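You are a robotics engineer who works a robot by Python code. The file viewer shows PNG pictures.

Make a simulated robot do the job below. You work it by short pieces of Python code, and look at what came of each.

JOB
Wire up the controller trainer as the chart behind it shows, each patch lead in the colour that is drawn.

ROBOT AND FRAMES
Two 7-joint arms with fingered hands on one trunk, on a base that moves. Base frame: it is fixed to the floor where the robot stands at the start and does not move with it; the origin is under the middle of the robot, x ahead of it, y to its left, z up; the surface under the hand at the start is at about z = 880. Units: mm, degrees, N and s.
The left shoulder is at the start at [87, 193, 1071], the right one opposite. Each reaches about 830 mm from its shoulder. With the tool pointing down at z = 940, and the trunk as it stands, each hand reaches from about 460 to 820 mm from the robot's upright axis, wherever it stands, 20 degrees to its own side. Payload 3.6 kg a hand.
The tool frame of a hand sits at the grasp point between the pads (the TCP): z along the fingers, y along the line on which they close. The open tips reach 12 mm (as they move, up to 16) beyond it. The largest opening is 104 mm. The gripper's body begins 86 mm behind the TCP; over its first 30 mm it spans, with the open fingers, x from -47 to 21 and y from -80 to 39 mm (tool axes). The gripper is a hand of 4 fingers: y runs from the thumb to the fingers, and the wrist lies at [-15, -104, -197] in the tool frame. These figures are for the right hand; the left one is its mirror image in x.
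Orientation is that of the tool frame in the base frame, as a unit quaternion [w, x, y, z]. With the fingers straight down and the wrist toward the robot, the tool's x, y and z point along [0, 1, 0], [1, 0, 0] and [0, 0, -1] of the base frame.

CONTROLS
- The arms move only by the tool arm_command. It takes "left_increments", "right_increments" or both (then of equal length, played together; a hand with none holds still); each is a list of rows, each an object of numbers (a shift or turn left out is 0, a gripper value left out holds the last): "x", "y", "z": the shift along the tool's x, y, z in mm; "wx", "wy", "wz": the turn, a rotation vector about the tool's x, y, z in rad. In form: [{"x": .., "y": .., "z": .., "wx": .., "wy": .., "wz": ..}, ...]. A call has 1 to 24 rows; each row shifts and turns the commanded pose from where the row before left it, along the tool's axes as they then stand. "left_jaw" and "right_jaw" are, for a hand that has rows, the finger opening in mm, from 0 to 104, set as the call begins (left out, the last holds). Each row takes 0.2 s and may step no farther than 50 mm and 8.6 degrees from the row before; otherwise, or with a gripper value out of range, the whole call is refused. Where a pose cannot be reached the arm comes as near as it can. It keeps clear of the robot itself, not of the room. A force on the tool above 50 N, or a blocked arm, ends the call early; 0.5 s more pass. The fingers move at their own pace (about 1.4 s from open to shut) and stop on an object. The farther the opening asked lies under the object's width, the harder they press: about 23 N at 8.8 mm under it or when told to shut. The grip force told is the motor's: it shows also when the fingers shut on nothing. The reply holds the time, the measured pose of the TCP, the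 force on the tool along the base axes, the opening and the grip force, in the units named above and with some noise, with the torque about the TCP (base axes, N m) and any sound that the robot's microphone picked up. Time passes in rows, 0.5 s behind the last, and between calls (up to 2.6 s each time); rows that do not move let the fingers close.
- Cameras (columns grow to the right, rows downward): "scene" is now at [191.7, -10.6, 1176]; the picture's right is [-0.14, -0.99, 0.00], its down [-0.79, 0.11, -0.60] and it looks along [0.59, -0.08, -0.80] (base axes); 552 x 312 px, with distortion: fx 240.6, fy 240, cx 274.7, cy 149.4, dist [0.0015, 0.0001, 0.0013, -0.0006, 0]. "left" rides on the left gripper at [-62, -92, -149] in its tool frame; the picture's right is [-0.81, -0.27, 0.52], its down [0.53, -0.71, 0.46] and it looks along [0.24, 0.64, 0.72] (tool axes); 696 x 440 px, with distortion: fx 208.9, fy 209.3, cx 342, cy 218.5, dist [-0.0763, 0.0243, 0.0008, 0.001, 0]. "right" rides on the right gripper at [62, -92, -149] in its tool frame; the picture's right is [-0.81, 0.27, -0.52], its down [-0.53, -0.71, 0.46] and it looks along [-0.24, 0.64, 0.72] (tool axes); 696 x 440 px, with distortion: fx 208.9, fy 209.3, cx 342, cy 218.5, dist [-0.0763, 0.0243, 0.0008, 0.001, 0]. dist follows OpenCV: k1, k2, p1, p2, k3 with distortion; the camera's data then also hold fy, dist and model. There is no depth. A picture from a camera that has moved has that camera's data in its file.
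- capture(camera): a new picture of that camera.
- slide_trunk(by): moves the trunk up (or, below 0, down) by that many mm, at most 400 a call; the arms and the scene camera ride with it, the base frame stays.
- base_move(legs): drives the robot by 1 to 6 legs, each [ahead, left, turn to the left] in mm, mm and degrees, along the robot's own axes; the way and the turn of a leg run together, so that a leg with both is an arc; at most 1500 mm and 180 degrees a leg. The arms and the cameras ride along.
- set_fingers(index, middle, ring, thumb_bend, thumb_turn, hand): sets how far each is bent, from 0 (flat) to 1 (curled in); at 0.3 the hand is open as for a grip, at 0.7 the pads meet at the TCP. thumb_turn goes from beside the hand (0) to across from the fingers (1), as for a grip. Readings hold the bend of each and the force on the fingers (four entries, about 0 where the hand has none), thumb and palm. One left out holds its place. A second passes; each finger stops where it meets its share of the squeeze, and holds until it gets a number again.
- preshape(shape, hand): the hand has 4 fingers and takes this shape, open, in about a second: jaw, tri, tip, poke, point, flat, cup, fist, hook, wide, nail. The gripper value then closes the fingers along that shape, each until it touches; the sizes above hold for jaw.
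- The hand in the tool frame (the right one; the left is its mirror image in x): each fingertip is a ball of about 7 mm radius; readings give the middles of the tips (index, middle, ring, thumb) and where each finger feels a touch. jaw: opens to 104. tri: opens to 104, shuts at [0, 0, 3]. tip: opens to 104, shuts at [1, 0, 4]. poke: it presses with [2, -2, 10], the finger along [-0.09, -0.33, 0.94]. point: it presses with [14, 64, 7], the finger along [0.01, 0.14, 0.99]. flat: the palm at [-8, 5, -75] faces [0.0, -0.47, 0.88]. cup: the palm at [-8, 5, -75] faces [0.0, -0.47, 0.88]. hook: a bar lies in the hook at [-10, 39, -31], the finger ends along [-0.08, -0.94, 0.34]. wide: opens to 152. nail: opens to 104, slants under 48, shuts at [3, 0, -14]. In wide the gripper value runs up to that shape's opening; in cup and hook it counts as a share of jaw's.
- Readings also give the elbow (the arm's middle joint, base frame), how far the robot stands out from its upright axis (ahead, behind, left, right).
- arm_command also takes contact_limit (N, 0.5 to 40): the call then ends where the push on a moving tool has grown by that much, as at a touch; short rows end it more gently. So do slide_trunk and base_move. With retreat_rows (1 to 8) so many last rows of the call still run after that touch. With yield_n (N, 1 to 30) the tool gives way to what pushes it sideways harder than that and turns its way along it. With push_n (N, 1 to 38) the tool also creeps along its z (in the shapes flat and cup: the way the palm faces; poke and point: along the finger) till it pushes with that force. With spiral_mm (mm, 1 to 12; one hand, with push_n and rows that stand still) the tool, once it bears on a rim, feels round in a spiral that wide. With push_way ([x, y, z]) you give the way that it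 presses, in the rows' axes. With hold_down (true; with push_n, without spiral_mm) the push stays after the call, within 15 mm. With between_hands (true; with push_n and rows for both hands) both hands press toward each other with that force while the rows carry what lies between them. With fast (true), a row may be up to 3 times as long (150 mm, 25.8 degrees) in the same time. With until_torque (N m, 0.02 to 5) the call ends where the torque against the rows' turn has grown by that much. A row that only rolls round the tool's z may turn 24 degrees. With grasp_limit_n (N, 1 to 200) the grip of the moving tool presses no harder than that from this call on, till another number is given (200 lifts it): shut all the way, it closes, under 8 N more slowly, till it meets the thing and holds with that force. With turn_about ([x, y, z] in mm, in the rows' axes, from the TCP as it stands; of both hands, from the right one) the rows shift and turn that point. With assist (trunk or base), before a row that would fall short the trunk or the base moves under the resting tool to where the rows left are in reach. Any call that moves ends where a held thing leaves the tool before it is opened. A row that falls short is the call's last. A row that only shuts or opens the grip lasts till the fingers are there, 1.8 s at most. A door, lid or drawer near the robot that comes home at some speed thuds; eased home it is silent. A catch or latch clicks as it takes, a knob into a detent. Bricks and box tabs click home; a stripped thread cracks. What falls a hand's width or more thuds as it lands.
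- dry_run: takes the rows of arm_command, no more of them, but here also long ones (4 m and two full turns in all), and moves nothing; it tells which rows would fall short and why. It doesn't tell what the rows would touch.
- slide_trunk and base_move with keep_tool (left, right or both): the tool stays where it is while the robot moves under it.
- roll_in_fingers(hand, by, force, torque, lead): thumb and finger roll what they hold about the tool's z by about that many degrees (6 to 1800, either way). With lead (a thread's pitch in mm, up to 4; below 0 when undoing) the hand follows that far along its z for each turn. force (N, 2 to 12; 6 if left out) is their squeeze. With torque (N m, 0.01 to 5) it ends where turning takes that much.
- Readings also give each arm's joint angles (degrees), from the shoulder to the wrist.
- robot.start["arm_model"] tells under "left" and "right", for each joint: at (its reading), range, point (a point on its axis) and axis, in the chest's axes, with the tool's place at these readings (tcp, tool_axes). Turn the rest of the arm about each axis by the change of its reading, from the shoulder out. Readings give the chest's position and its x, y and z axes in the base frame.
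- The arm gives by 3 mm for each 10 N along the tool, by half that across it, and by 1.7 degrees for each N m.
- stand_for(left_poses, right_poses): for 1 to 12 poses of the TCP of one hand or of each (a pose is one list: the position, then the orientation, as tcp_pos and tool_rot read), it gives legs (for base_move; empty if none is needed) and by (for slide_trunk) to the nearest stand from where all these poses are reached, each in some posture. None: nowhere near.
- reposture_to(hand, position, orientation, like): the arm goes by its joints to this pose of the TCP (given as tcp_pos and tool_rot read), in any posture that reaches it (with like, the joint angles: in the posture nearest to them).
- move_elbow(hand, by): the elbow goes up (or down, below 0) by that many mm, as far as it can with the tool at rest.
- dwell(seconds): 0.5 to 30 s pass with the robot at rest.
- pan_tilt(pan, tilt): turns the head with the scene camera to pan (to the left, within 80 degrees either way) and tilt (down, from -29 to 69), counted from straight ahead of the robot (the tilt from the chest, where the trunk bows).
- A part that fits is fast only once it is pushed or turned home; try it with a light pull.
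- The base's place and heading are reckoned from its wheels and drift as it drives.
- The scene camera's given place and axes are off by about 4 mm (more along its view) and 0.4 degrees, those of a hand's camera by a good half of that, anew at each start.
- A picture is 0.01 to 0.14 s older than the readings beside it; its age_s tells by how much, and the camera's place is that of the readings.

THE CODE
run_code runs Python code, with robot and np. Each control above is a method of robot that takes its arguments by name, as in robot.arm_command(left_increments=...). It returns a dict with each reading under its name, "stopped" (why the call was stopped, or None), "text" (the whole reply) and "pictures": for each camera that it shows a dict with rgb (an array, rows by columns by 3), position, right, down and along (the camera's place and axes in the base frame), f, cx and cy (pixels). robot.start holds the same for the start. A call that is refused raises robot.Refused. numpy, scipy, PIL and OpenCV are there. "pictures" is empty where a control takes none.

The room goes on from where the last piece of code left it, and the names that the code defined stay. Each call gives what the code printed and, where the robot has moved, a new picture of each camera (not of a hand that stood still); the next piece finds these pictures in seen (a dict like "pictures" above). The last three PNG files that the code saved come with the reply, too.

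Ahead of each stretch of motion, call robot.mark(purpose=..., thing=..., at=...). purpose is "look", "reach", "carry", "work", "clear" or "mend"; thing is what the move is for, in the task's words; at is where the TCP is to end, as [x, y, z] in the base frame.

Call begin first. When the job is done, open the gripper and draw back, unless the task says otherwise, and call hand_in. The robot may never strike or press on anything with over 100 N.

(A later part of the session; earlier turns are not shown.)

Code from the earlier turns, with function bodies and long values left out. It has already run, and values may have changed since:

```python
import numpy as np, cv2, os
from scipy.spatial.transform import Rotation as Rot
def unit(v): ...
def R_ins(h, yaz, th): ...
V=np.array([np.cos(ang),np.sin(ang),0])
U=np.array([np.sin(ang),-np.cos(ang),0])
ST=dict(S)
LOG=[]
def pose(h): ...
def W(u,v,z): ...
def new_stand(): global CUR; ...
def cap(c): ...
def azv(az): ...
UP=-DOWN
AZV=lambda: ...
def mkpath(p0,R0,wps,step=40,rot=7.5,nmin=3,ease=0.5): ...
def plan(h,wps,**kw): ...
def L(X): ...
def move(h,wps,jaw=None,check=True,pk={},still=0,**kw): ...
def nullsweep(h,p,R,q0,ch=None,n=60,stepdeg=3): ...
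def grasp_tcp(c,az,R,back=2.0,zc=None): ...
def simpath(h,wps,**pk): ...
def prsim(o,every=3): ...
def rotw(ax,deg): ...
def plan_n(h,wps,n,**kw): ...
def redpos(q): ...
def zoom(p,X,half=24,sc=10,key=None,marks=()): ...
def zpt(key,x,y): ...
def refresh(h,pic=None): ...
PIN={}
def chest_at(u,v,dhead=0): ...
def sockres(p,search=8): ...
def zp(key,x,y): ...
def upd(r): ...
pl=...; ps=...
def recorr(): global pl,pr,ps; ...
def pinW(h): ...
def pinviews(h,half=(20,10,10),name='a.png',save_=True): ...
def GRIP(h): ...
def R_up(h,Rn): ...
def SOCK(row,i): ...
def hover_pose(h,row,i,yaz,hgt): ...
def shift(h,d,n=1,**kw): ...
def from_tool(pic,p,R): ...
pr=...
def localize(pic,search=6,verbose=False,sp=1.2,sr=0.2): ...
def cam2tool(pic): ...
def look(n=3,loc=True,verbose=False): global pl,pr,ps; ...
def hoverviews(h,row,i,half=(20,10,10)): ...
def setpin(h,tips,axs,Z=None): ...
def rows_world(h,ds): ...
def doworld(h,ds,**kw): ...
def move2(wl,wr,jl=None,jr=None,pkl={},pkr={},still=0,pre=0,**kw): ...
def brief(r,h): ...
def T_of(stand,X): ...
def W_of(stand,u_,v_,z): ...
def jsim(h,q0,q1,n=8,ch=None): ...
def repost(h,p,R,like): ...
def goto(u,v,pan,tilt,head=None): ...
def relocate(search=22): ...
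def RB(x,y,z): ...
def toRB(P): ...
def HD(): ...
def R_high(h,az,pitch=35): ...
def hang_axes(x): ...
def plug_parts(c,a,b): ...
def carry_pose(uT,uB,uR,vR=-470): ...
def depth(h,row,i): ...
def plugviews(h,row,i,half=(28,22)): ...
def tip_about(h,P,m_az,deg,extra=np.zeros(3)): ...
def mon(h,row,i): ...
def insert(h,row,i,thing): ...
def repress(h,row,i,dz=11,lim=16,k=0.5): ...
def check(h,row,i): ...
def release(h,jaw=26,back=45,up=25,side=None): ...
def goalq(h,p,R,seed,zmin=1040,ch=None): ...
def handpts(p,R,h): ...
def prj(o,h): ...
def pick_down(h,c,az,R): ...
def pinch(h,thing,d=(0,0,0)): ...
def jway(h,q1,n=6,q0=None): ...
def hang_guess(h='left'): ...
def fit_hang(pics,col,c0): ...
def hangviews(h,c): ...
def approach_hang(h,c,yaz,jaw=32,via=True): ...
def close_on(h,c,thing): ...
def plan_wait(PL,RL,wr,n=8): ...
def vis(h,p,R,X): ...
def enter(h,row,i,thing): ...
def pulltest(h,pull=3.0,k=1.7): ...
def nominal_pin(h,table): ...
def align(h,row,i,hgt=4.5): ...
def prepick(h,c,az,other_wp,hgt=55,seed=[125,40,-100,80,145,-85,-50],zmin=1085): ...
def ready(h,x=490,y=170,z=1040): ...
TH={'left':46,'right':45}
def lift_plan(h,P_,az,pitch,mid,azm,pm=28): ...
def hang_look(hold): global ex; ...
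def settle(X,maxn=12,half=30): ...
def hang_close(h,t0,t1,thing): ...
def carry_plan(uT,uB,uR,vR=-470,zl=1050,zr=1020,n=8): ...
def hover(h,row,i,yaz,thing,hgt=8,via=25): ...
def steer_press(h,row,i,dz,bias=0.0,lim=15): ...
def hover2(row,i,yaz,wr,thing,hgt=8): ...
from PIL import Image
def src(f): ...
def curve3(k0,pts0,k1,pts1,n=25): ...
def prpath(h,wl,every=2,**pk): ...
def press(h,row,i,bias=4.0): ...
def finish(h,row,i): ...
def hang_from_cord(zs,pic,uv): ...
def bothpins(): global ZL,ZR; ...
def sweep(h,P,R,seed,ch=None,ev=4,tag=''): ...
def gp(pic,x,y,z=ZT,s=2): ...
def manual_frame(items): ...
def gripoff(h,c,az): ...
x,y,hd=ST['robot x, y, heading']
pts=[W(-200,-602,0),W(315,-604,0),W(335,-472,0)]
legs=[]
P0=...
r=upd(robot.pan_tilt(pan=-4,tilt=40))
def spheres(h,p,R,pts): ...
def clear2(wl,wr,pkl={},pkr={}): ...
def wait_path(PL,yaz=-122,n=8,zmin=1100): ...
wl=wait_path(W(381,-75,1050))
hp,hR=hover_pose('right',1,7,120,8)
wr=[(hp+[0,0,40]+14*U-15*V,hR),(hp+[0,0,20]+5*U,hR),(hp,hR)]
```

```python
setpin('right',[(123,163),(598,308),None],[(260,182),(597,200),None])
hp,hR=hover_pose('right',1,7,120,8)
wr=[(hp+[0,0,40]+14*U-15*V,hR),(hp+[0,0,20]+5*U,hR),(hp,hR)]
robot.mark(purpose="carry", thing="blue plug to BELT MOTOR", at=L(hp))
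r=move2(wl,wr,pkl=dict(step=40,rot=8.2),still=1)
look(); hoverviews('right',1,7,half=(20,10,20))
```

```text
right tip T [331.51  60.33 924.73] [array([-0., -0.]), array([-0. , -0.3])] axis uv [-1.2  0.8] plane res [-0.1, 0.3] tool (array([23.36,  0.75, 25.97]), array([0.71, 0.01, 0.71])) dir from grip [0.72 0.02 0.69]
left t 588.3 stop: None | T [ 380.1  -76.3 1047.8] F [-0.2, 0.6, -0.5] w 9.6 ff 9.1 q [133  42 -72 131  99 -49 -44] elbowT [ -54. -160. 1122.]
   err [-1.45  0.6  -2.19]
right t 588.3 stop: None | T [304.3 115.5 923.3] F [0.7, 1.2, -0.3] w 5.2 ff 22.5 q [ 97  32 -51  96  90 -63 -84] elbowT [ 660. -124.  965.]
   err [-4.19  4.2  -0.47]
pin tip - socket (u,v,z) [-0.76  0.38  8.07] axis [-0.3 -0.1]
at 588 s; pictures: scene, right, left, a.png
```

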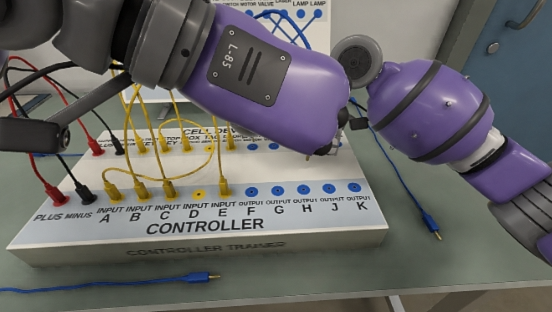

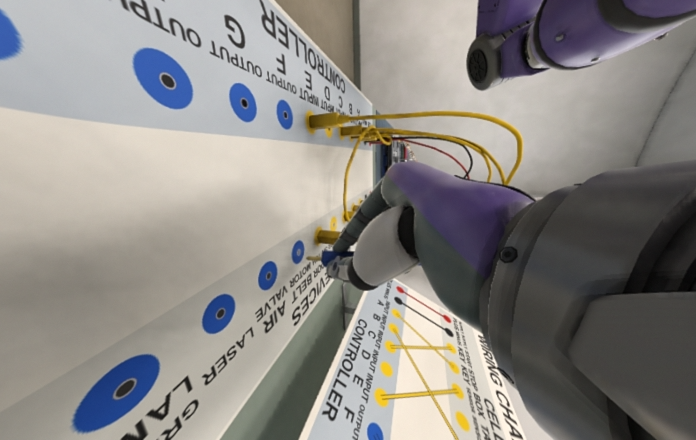

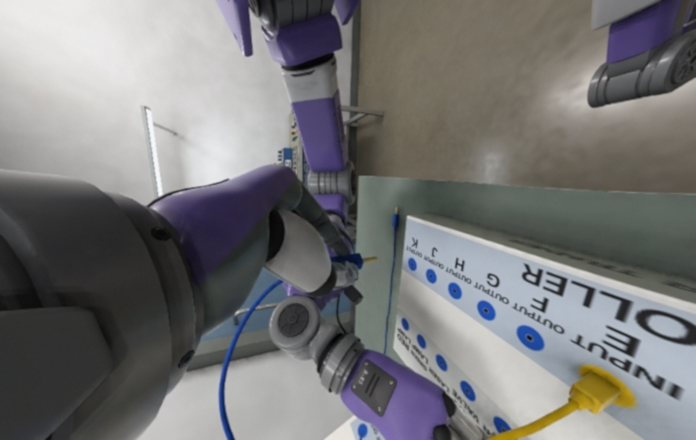

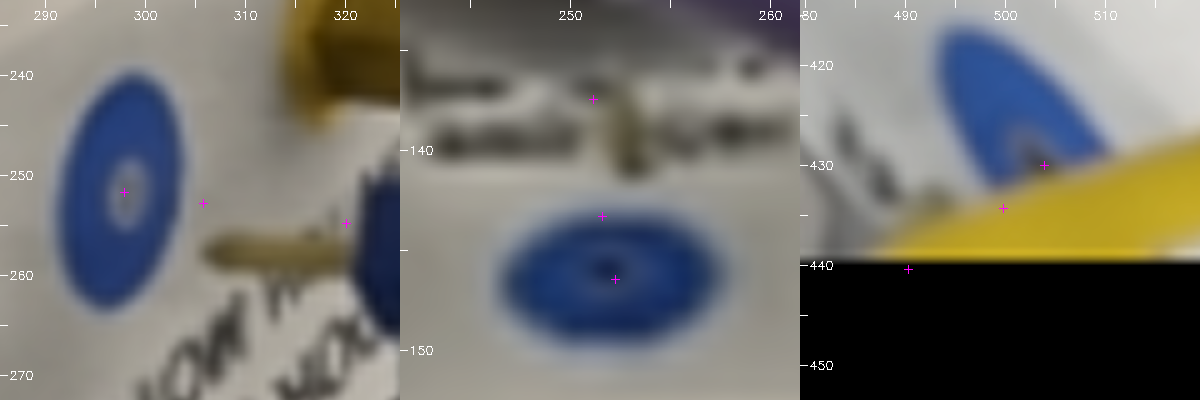

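```python
setpin('right',[(203,253),(635,181),None],[(345,258),(625,90),None])
p,R=pose('right'); R1=R_up('right',R); s=SOCK(1,7)
print(np.degrees(Rot.from_matrix(R1@R.T).magnitude()))
robot.mark(purpose="carry", thing="blue plug to BELT MOTOR", at=L(s+[0,0,4.5]-R1@PIN['right'][0]))
align('right',1,7)
```

```text
right tip T [310.68 123.71 890.6 ] [array([0., 0.]), array([0., 0.])] axis uv [3.1 4.5] plane res [0.0, 2.1] tool (array([21.39, -3.9 , 25.64]), array([ 0.68, -0.08,  0.73])) dir from grip [ 0.69 -0.14  0.71]
5.500476027205061
right t 589.1 stop: None | T [304.7 113.7 917.1] F [-1.0, -0.6, -0.2] w 5.4 ff 21.1 q [ 96  31 -50  93  94 -63 -84] elbowT [ 658. -121.  960.]
   err [-4.87  2.11 -1.84] deg 1.43
pin tip - socket (u,v,z) [0.72 0.01 3.79] axis [0.3 0.1]
at 589 s; pictures: scene, right, a.png
```

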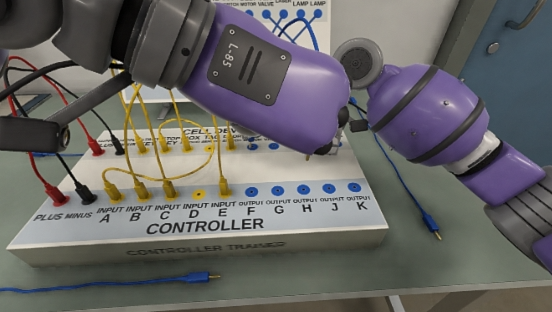

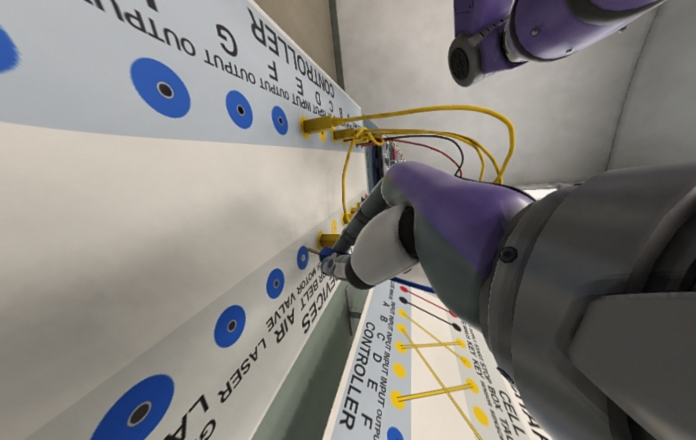

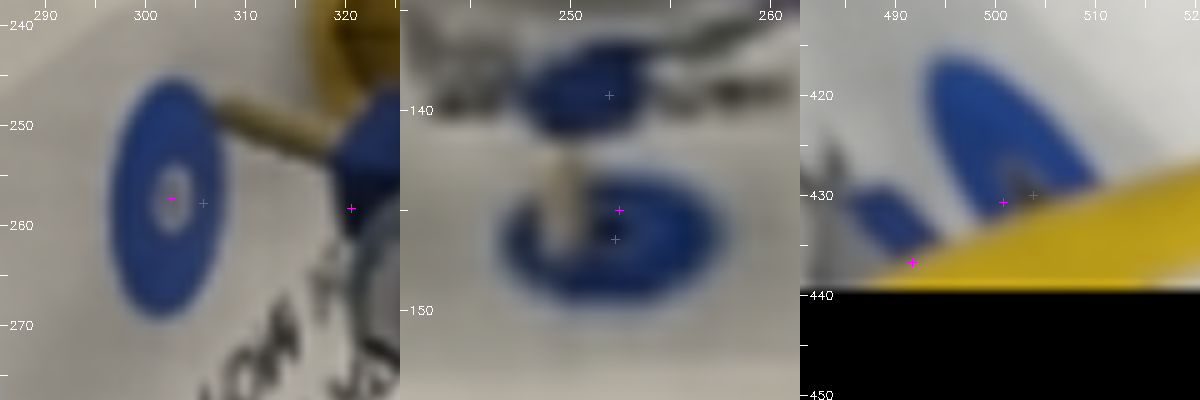

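```python
for l in LOG[-8:]:
    print(l['time'],l['right_gripper_width'],l['right_grasp_force'],l['right_fingertips'][0],l['right_fingertips'][3],l['right_finger forces'],l['right_ft_force'],l['right_wrist_torque'])
print([x for x in LOG[-1]['text'].split('\n') if 'touch' in x or 'feel' in x]); print([k for k in LOG[-1].keys() if k.startswith('right')])
look(4); t,a=pinW('right')
Image.fromarray(np.hstack([zoom(pr,t-25*a,half=50,sc=8,key=3),zoom(ps,(300,60),half=80,sc=5,key=4)])).save('b.png')
Image.fromarray(pl['rgb']).resize((1392,880),Image.LANCZOS).save('l.png')
hoverviews('right',1,7,half=(20,10,20))
```

```text
569.8 29.1 0.0 [0.5, 23.6, 4.2] [-0.4, -24.6, 3.2] [0.1, 0.1, 0.1, 0.0, 0.1, 0.0] [0.9, -1.1, 1.1] [-0.03, -0.02, 0.0]
571.0 29.1 0.1 [0.5, 23.6, 4.2] [-0.4, -24.6, 3.2] [0.1, 0.0, 0.0, 0.0, 0.0, 0.1] [-0.4, 0.2, 0.3] [0.02, -0.02, 0.02]
571.5 29.1 0.0 [0.5, 23.6, 4.2] [-0.4, -24.6, 3.2] [0.1, 0.0, 0.0, 0.0, 0.0, 0.1] [0.1, 0.2, 0.4] [-0.03, -0.02, -0.01]
573.1 5.7 23.0 [0.1, 9.7, 4.1] [-0.4, -10.2, 3.3] [21.3, 0.0, 0.0, 0.0, 21.4, 0.0] [-0.3, -0.4, 0.7] [0.02, 0.0, -0.01]
580.3 5.8 23.1 [0.1, 9.7, 4.1] [2.5, -9.9, 3.0] [22.0, 0.0, 0.1, 0.0, 22.1, 0.0] [-1.1, -0.4, -0.3] [0.02, 0.0, 0.07]
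581.5 5.9 23.0 [2.2, 10.2, 3.8] [-3.0, -9.8, 2.4] [21.9, 0.0, 0.1, 0.0, 22.0, 0.0] [0.5, 0.2, 0.4] [0.01, 0.02, -0.03]
588.3 5.2 22.9 [0.9, 11.2, 4.0] [-1.1, -10.3, 2.8] [22.5, 0.0, 0.0, 0.0, 22.5, 0.0] [0.7, 1.2, -0.3] [0.0, 0.02, -0.02]
589.1 5.4 23.3 [0.9, 11.2, 4.0] [5.6, -9.2, 3.3] [21.1, 0.1, 0.0, 0.0, 21.2, 0.0] [-1.0, -0.6, -0.2] [0.01, 0.01, 0.02]
['left_touch: [[-1.5, 5.1, 3.6], -, -, [-0.9, -6.7, 2.8]]', 'right_touch: [[1.7, 5.7, 3.6], -, -, [3.7, -5.8, 3.2]]']
['right_tcp_pos', 'right_tool_rot', 'right_ft_force', 'right_mean force', 'right_wrist_torque', 'right_gripper_width', 'right_grasp_force', 'right_shape', 'right_bend', 'right_finger forces', 'right_fingertips', 'right_touch', 'right_joint angles', 'right_elbow', "right joints allow a turn about the tool's z of"]
pin tip - socket (u,v,z) [0.72 0.01 3.79] axis [0.3 0.1]
at 589 s; pictures: b.png, l.png, a.png
```

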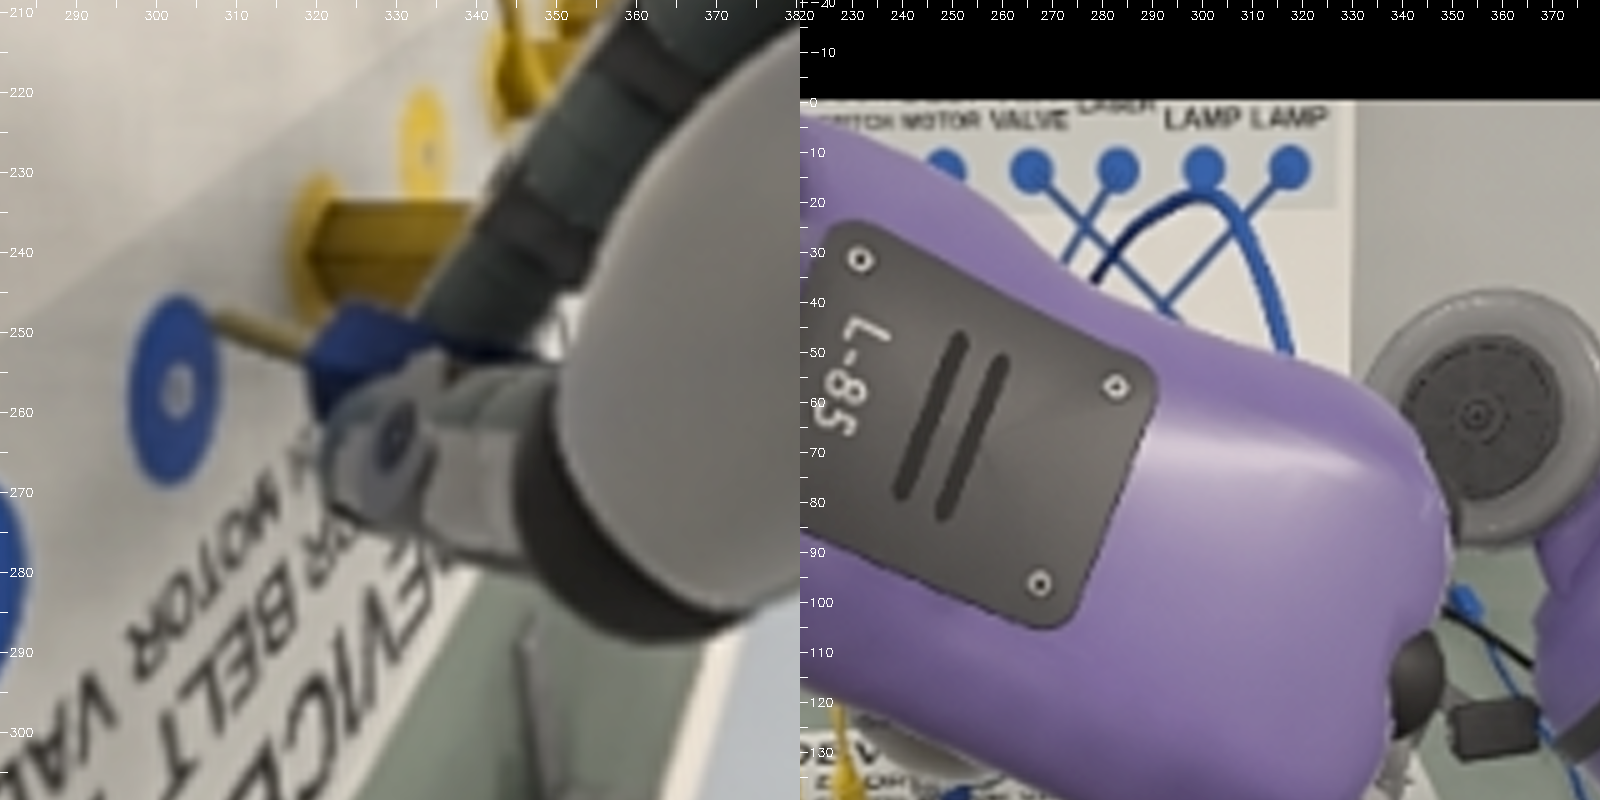

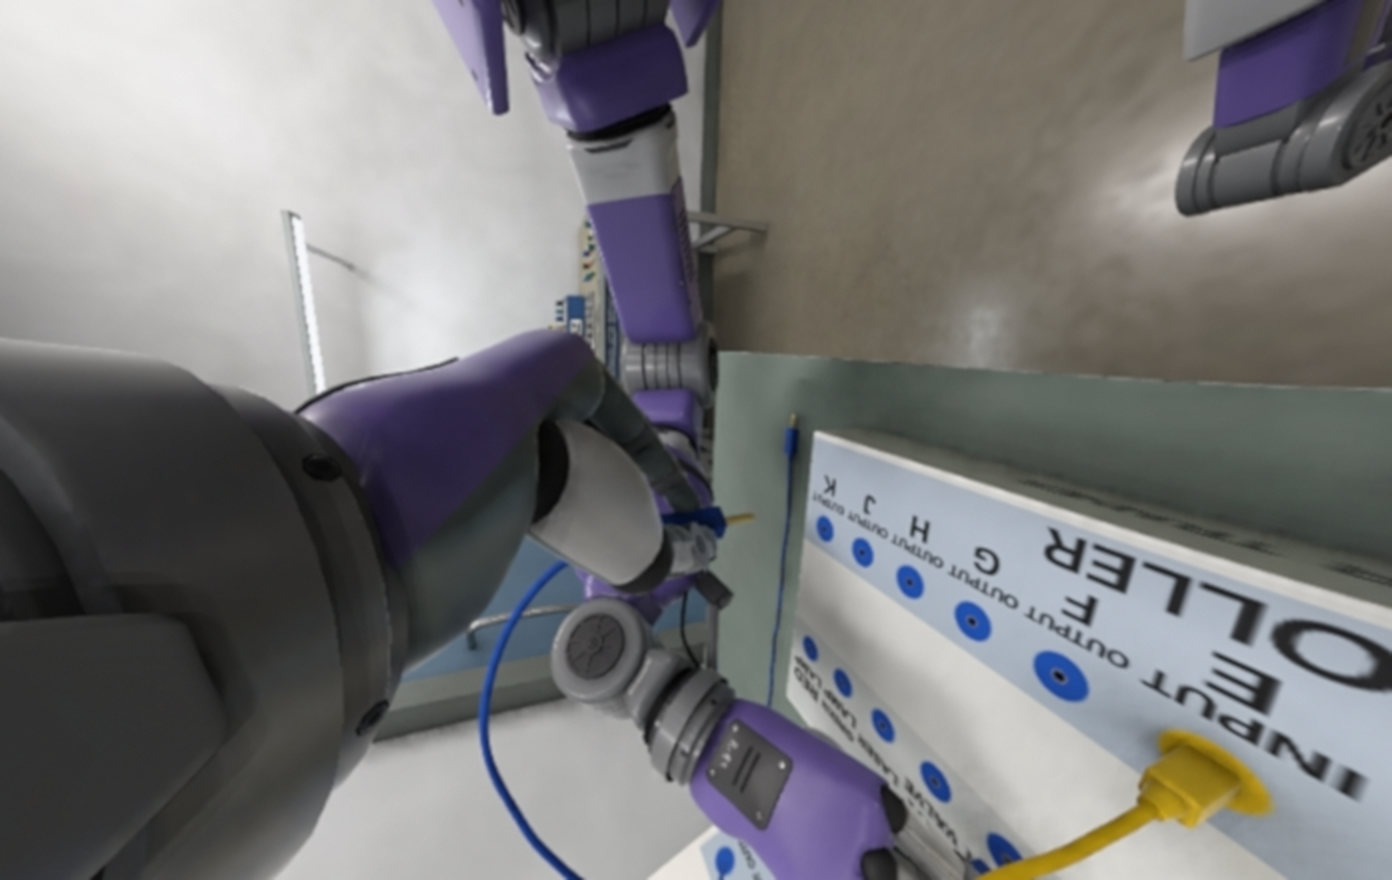

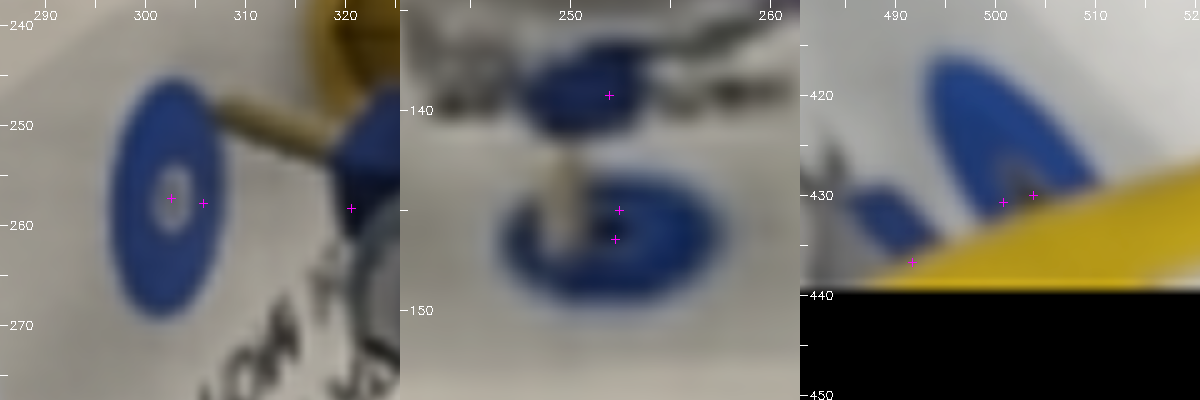

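```python
ims=[]
for k in range(4):
    r=upd(robot.dwell(seconds=0.5)); q=cap('right'); print(r['time'],r['right_fingertips'][0],r['right_fingertips'][3],r['right_bend'],r['right_finger forces'],r['right_touch'])
    ims.append(zoom(q,(322,258),half=25,sc=7))
Image.fromarray(np.hstack(ims)).save('b.png')
```

```text
589.8 [0.9, 11.2, 4.0] [4.0, -10.4, 3.0] [0.67, 1.0, 1.0, 0.68, 1.0] [21.9, 0.1, 0.0, 0.1, 22.1, 0.0] [[1.9, 6.1, 3.3], None, None, [3.0, -6.6, 3.1]]
590.4 [0.9, 11.2, 4.0] [0.8, -9.1, 2.8] [0.67, 1.0, 1.0, 0.68, 1.0] [23.8, 0.0, 0.1, 0.0, 23.8, 0.0] [[1.0, 6.6, 4.9], None, None, [1.1, -5.0, 2.9]]
591.1 [0.9, 11.2, 4.0] [-2.1, -10.1, 3.1] [0.67, 1.0, 1.0, 0.68, 1.0] [23.6, 0.0, 0.0, 0.0, 23.7, 0.0] [[1.4, 6.9, 3.7], None, None, [-1.1, -5.1, 3.3]]
591.8 [0.9, 11.2, 4.0] [-2.1, -10.1, 3.1] [0.67, 1.0, 1.0, 0.68, 1.0] [23.3, 0.0, 0.0, 0.0, 23.2, 0.0] [[0.9, 6.6, 4.0], None, None, [-0.3, -4.7, 2.8]]
at 592 s; pictures: scene, b.png
```

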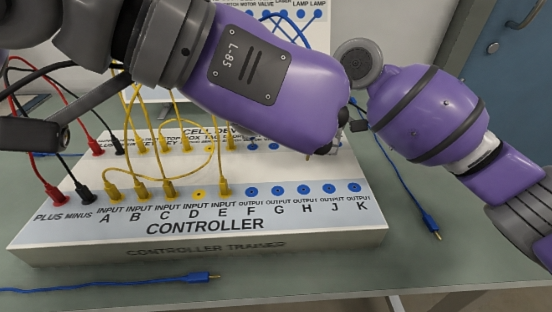

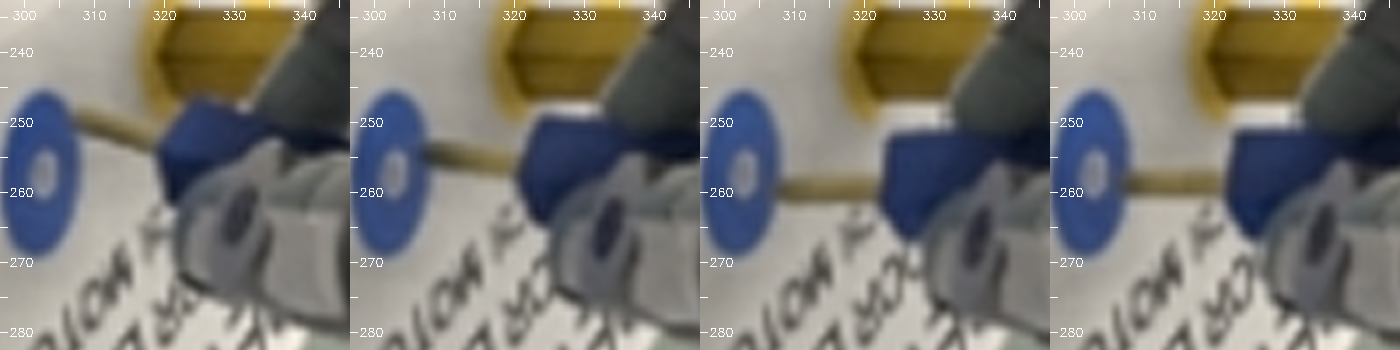

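```python
robot.mark(purpose="work", thing="blue plug: ease the pinch", at=L(pose('right')[0]))
r=upd(robot.arm_command(right_increments=rows_world('right',[[0,0,1.5]])+[{'x':0.}]*3,grasp_limit_n=12))
def watch(h,n=4,dt=0.5):
    ims=[]
    for k in range(n):
        if k: upd(robot.dwell(seconds=dt))
        r=LOG[-1]; q=cap(h); print(r['time'],r[h+'_fingertips'][0],r[h+'_fingertips'][3],r[h+'_finger forces'][0],r[h+'_touch'][3])
        ims.append(zoom(q,(322,258) if h=='right' else (362,258),half=25,sc=7))
    Image.fromarray(np.hstack(ims)).save('b.png')
watch('right')
```

```text
593.1 [3.2, 9.6, 4.0] [-0.1, -11.4, 3.4] 12.2 [1.2, -5.7, 4.2]
593.8 [1.5, 10.5, 4.1] [2.4, -11.0, 3.8] 11.7 [2.0, -5.5, 4.2]
594.4 [1.5, 10.5, 4.1] [1.6, -10.5, 2.9] 12.0 [2.3, -5.5, 2.9]
594.9 [1.5, 10.5, 4.1] [1.6, -10.5, 2.9] 11.9 [0.6, -6.0, 2.9]
at 595 s; pictures: scene, b.png
```

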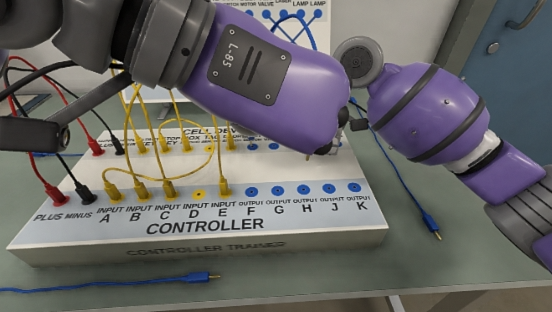

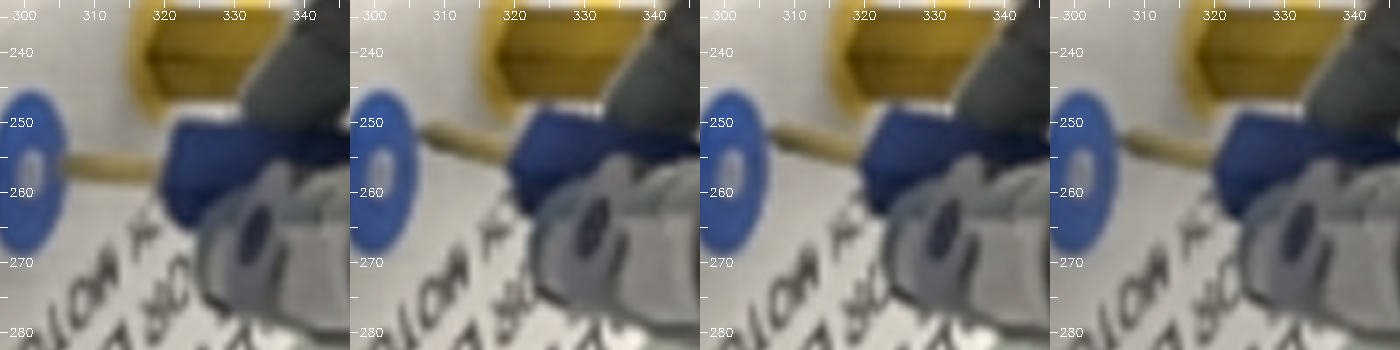

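```python
upd(robot.dwell(seconds=1.0)); watch('right',4,0.8)
```

```text
595.9 [1.5, 10.5, 4.1] [1.6, -10.5, 2.9] 12.0 [0.5, -5.2, 3.0]
596.7 [1.5, 10.5, 4.1] [-1.3, -11.7, 3.7] 11.9 [0.5, -6.1, 2.8]
597.8 [1.5, 10.5, 4.1] [-0.3, -11.0, 3.6] 12.0 [0.4, -5.5, 3.0]
598.6 [1.5, 10.5, 4.1] [-0.3, -11.0, 3.6] 12.0 [-0.5, -6.1, 2.7]
at 599 s; pictures: scene, b.png
```

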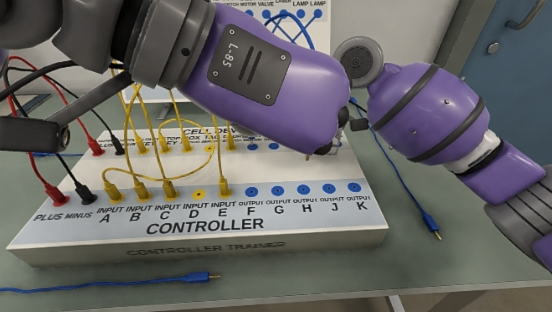

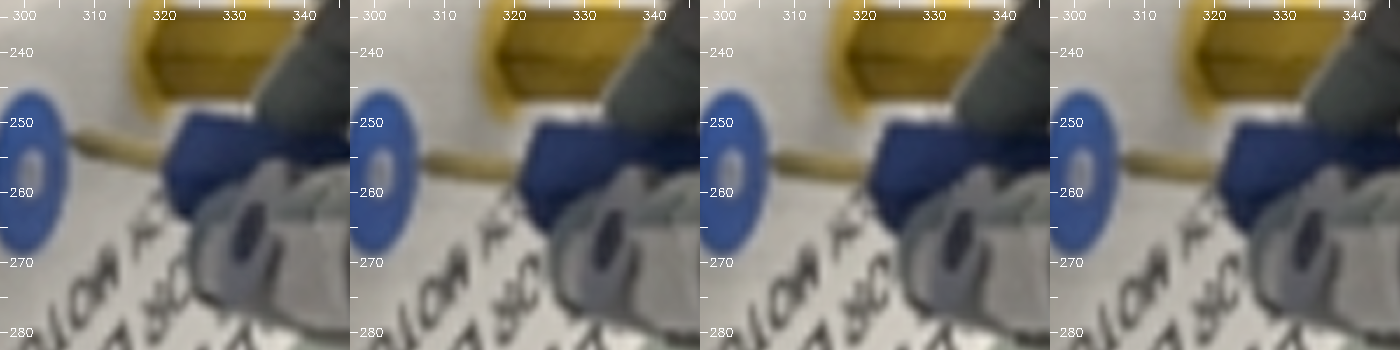

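```python
look(4); hoverviews('right',1,7,half=(20,10,20))
```

```text
pin tip - socket (u,v,z) [ 0.7  -0.01  5.78] axis [0.3 0.1]
at 599 s; pictures: a.png
```

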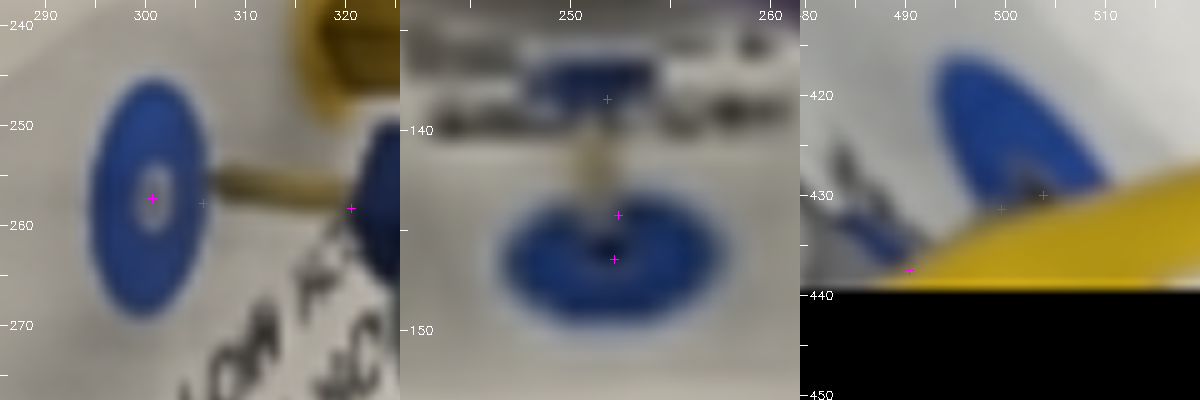

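```python
setpin('right',[(208,180),(599,230),None],[(345,194),(594,125),None])
insert('right',1,7,'blue plug into BELT MOTOR')
```

```text
right tip T [306.73 118.58 886.41] [array([-0., -0.]), array([-0. , -0.2])] axis uv [-1.5 -3. ] plane res [0.0, 0.0] tool (array([21.86, -1.52, 25.8 ]), array([ 0.7 , -0.03,  0.71])) dir from grip [ 0.7  -0.04  0.72]
correct 1.2664910970751944 1.4219077887624387 -5.527378676333569 tilt [-1.52 -2.97]
right t 599.4 stop: None | T [303.8 111.5 917.4] F [-0.2, -0.3, -0.4] w 5.1 ff 12.0 q [ 96  32 -51  96  91 -62 -84] elbowT [ 663. -119.  960.]
   err [-7.1   3.45 -0.74] deg 1.37
then 0.858211372039578 1.2516647183095617 -3.8743331404244827
t 601.3 stop  | moved uvz [ 0.77  1.98 -8.5 ] F uvz [ 1.1  -0.98  4.1 ] Tq [0.0, 0.03, -0.06] w 5.4 ff 12.3 12.1
pin tip - socket (u,v,z) [-0.42  0.68 -5.38] axis [-0.2  0.1]
   F(e,y,z) [-1.4 -0.4  4.1] M(e,y) [ 0.04 -0.02] idx [ 1.5 10.5  4.1] thumb [ -0.3 -11.    3.6] grip [-0.6  0.2 25.2]
t 603.5 stop  | moved uvz [  1.25  -0.81 -14.1 ] F uvz [-1.08 -4.16 11.4 ] Tq [0.08, 0.04, 0.01] w 6.9 ff 14.4 11.8
EXTRA ['heard: snap']
   F(e,y,z) [-2.9  3.1 11.4] M(e,y) [ 0.   -0.05] idx [ 0.4 11.   4.6] thumb [ -1.3 -10.2   3.2] grip [ 0.8  0.4 13.1]
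t 604.5 stop  | moved uvz [0.3  0.85 2.7 ] F uvz [-1.35 -2.25  0.6 ] Tq [-0.01, 0.0, 0.03] w 6.1 ff 12.9 10.6
t 605.2 stop  | moved uvz [0.29 0.34 1.  ] F uvz [-0.61 -1.71 -4.8 ] Tq [-0.02, 0.05, 0.04] w 6.1 ff 11.6 10.2
depth 15.459043126648112
HOLDS
at 605 s; pictures: scene, right, a.png
```

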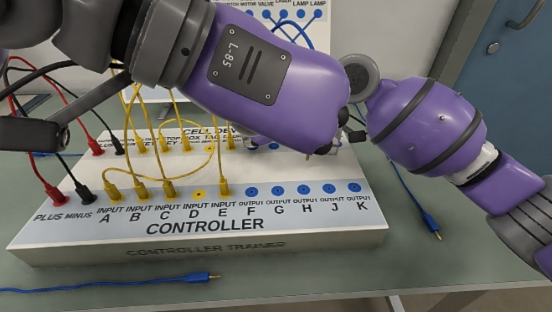

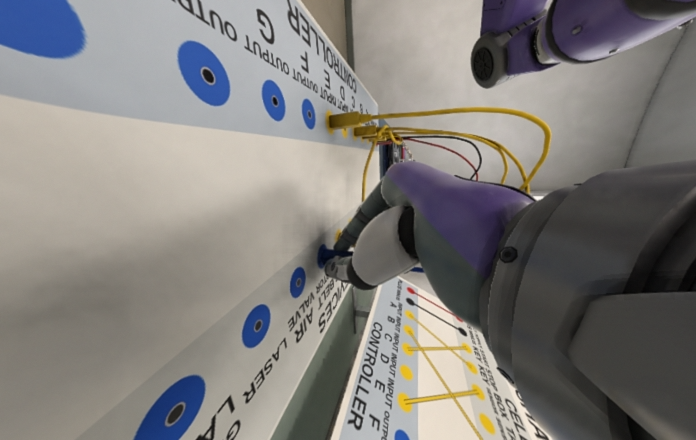

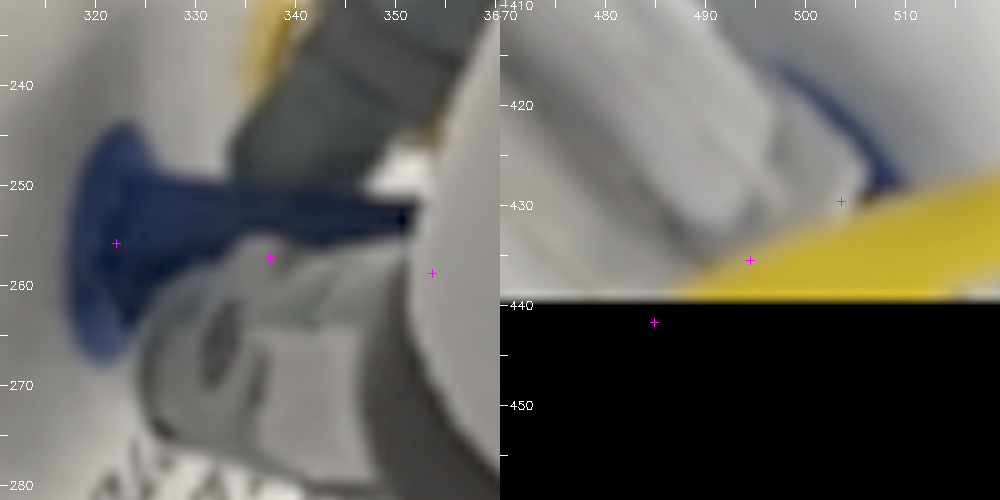

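```python
p,R=pose('right'); e=unit(np.r_[R[:2,2],0])
robot.mark(purpose="clear", thing="blue plug in BELT MOTOR", at=L(p-25*e+[0,0,30]+50*U))
release('right',back=28,up=30,side=45*U)
look(); pinviews('left',half=(20,10,20))
```

```text
right t 607.1 stop: None | T [365.6  92.4 929.9] F [-0.7, -0.6, 0.6] w 27.0 ff 0.0 q [ 93  42 -46 103  98 -65 -86] elbowT [ 712. -153.  966.]
at 607 s; pictures: scene, right, a.png
```

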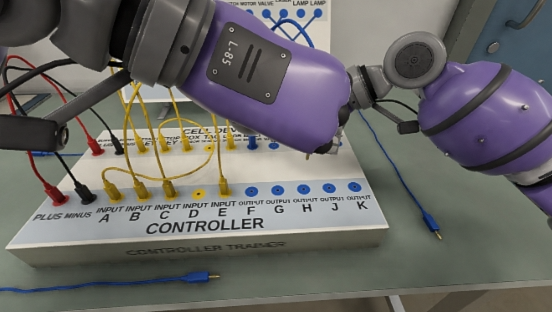

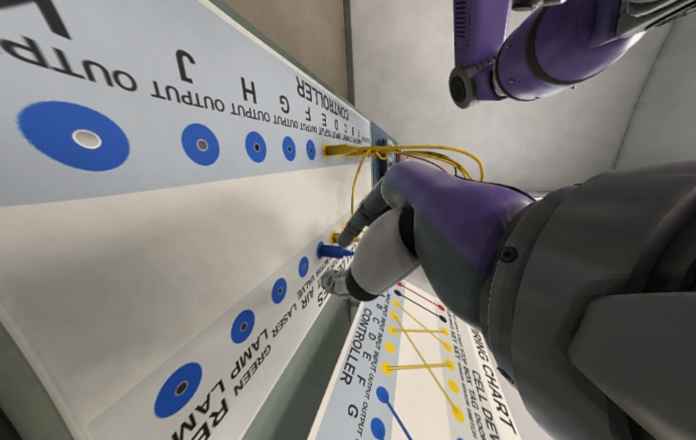

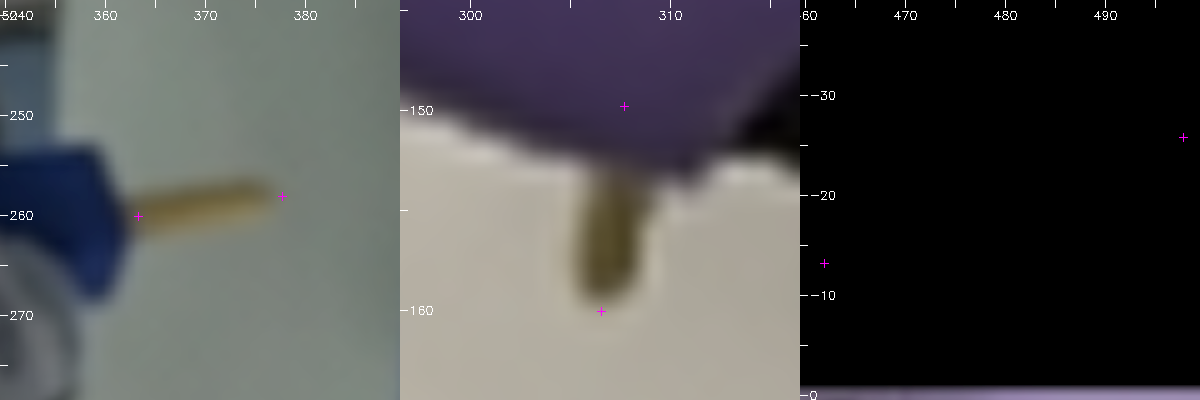

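```python
setpin('left',[(276,196),(604,306),None],[(140,218),(617,180),None])
wr=[(W(480,140,985),R_ins('right',AZV()+122,44))]
hp,hR=hover_pose('left',0,9,-97,8); clear2([(hp+[0,0,45]-22*V,hR),(hp,hR)],wr,pkl=dict(step=25))
r=hover2(0,9,-97,wr,'blue plug to OUTPUT H')
print(ST['left_finger forces'])
```

```text
left tip T [ 380.76  -70.38 1013.07] [array([ 0., -0.]), array([ 0. , -0.1])] axis uv [ 0.8 -0.7] plane res [-0.2, 0.7] tool (array([-23.38,  -0.15,  28.06]), array([-0.71,  0.02,  0.71])) dir from grip [-0.68  0.02  0.73]
clearance (63, 1, 4) [71, 66, 63, 68, 67, 76, 82, 89]
[134.  39. -78. 132.  83. -49. -28.] e 0.1 0.0 elbow [ -41. -149. 1127.] wrist [ 244. -134. 1176.]
[125.  32. -90. 129.  48. -53.  -3.] e 0.0 0.0 elbow [  -9. -123. 1077.] wrist [ 281. -119. 1078.]
left t 609.0 stop: None | T [394.5  -6.3 924.7] F [-0.3, -0.1, -0.2] w 8.0 ff 9.0 q [123  32 -88 130  46 -56  -2] elbowT [  -8. -122. 1069.]
   err [-3.32  1.4  -0.54]
right t 609.0 stop: None | T [476.8 137.7 983.9] F [-0.4, 0.4, 0.0] w 26.5 ff 0.0 q [ 101   46  -40   84  109  -81 -103] elbowT [ 727. -150. 1006.]
   err [-2.96  2.59 -1.1 ]
pin tip - socket (u,v,z) [-0.83  0.86  9.21] axis [-0.1 -0.1]
[9.0, 0.0, 0.0, 0.0, 8.9, 0.1]
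at 609 s; pictures: scene, right, left, a.png
```

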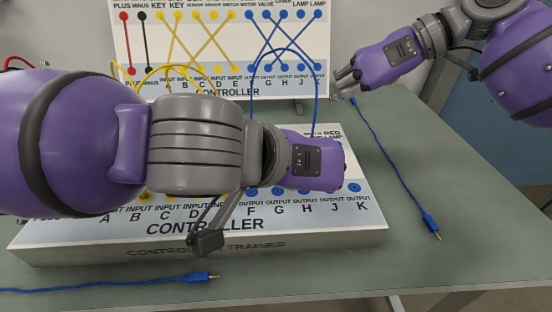

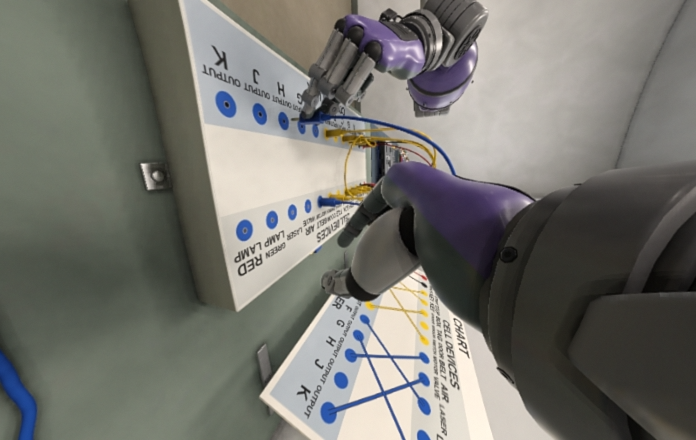

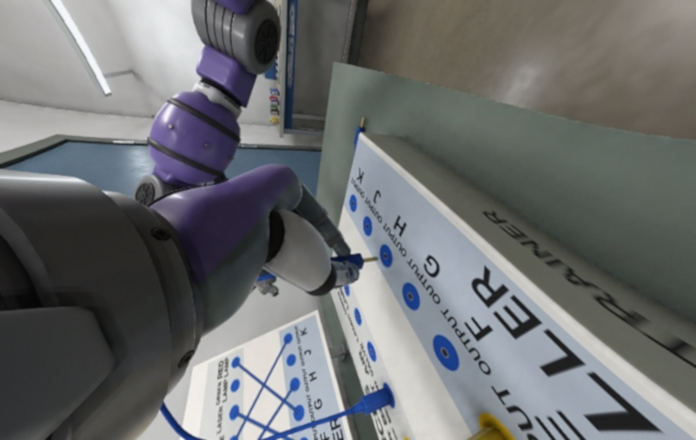

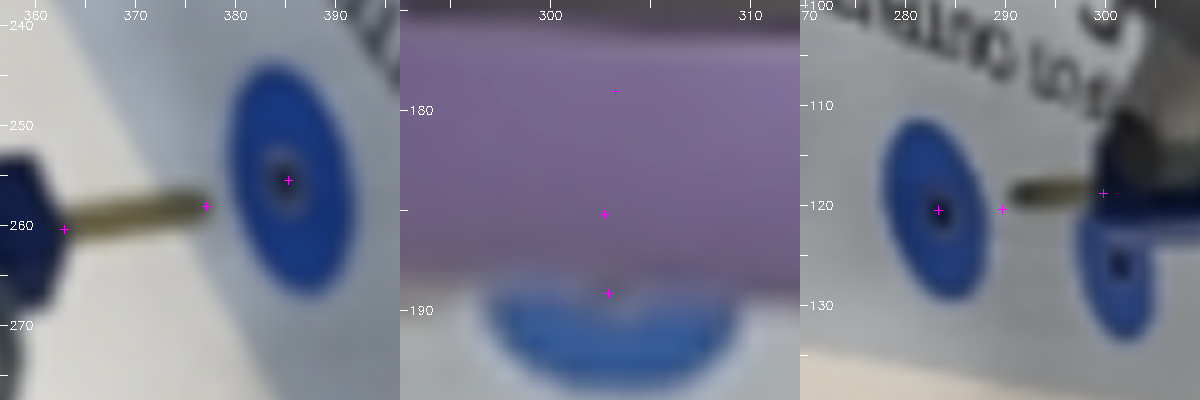

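```python
setpin('left',[(213,205),None,(1006,196)],[(70,225),None,(1092,190)])
```

```text
left tip T [394.09  -0.63 890.35] [array([ 0., -0.]), array([0.2, 0.2])] axis uv [-3.7 -3.8] plane res [0.2, 1.1] tool (array([-24.35,  -1.05,  26.75]), array([-0.75, -0.03,  0.66])) dir from grip [-0.71  0.    0.71]
at 609 s; pictures: none, as the robot has not moved
```

```python
insert('left',0,9,'blue plug into OUTPUT H')
```

```text
correct 1.911141064233874 0.6293648298247636 -9.47136355449561 tilt [-3.72 -3.82]
left t 610.0 stop: None | T [394.1  -7.4 918.6] F [-0.6, 0.4, -1.2] w 8.0 ff 9.0 q [118  34 -88 133  35 -54   1] elbowT [ -14. -131. 1044.]
   err [-3.43  0.51 -1.73] deg 1.74
then -0.017310788656394155 -0.14830448104885086 -3.984244149478286
t 612.1 stop  | moved uvz [-0.09 -2.14 -9.5 ] F uvz [1.49 0.68 2.2 ] Tq [-0.01, -0.02, 0.01] w 9.2 ff 11.5 10.6
pin tip - socket (u,v,z) [-0.05 -1.35 -6.05] axis [0.3 0.1]
   F(e,y,z) [0.9 1.4 2.2] M(e,y) [ 0.04 -0.02] idx [-2.3  9.9  3.4] thumb [ -1.4 -11.2   2.2] grip [-1.3 -4.7 26.6]
t 614.7 stop  | moved uvz [ -0.21   1.28 -13.2 ] F uvz [ 0.26 -1.09 10.5 ] Tq [0.0, -0.02, -0.02] w 7.4 ff 22.6 22.8
EXTRA ['heard: snap']
   F(e,y,z) [-1.   0.4 10.5] M(e,y) [ 0.01 -0.01] idx [-0.6  9.7  4.3] thumb [  0.  -10.9   2.1] grip [-1.2 -2.7 15.2]
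t 615.9 stop  | moved uvz [-1.19  0.18  1.9 ] F uvz [ 0.25  1.07 -2.8 ] Tq [0.03, -0.01, 0.03] w 7.4 ff 21.1 20.3
depth 16.601366808003718
HOLDS
at 616 s; pictures: scene, left, a.png
```

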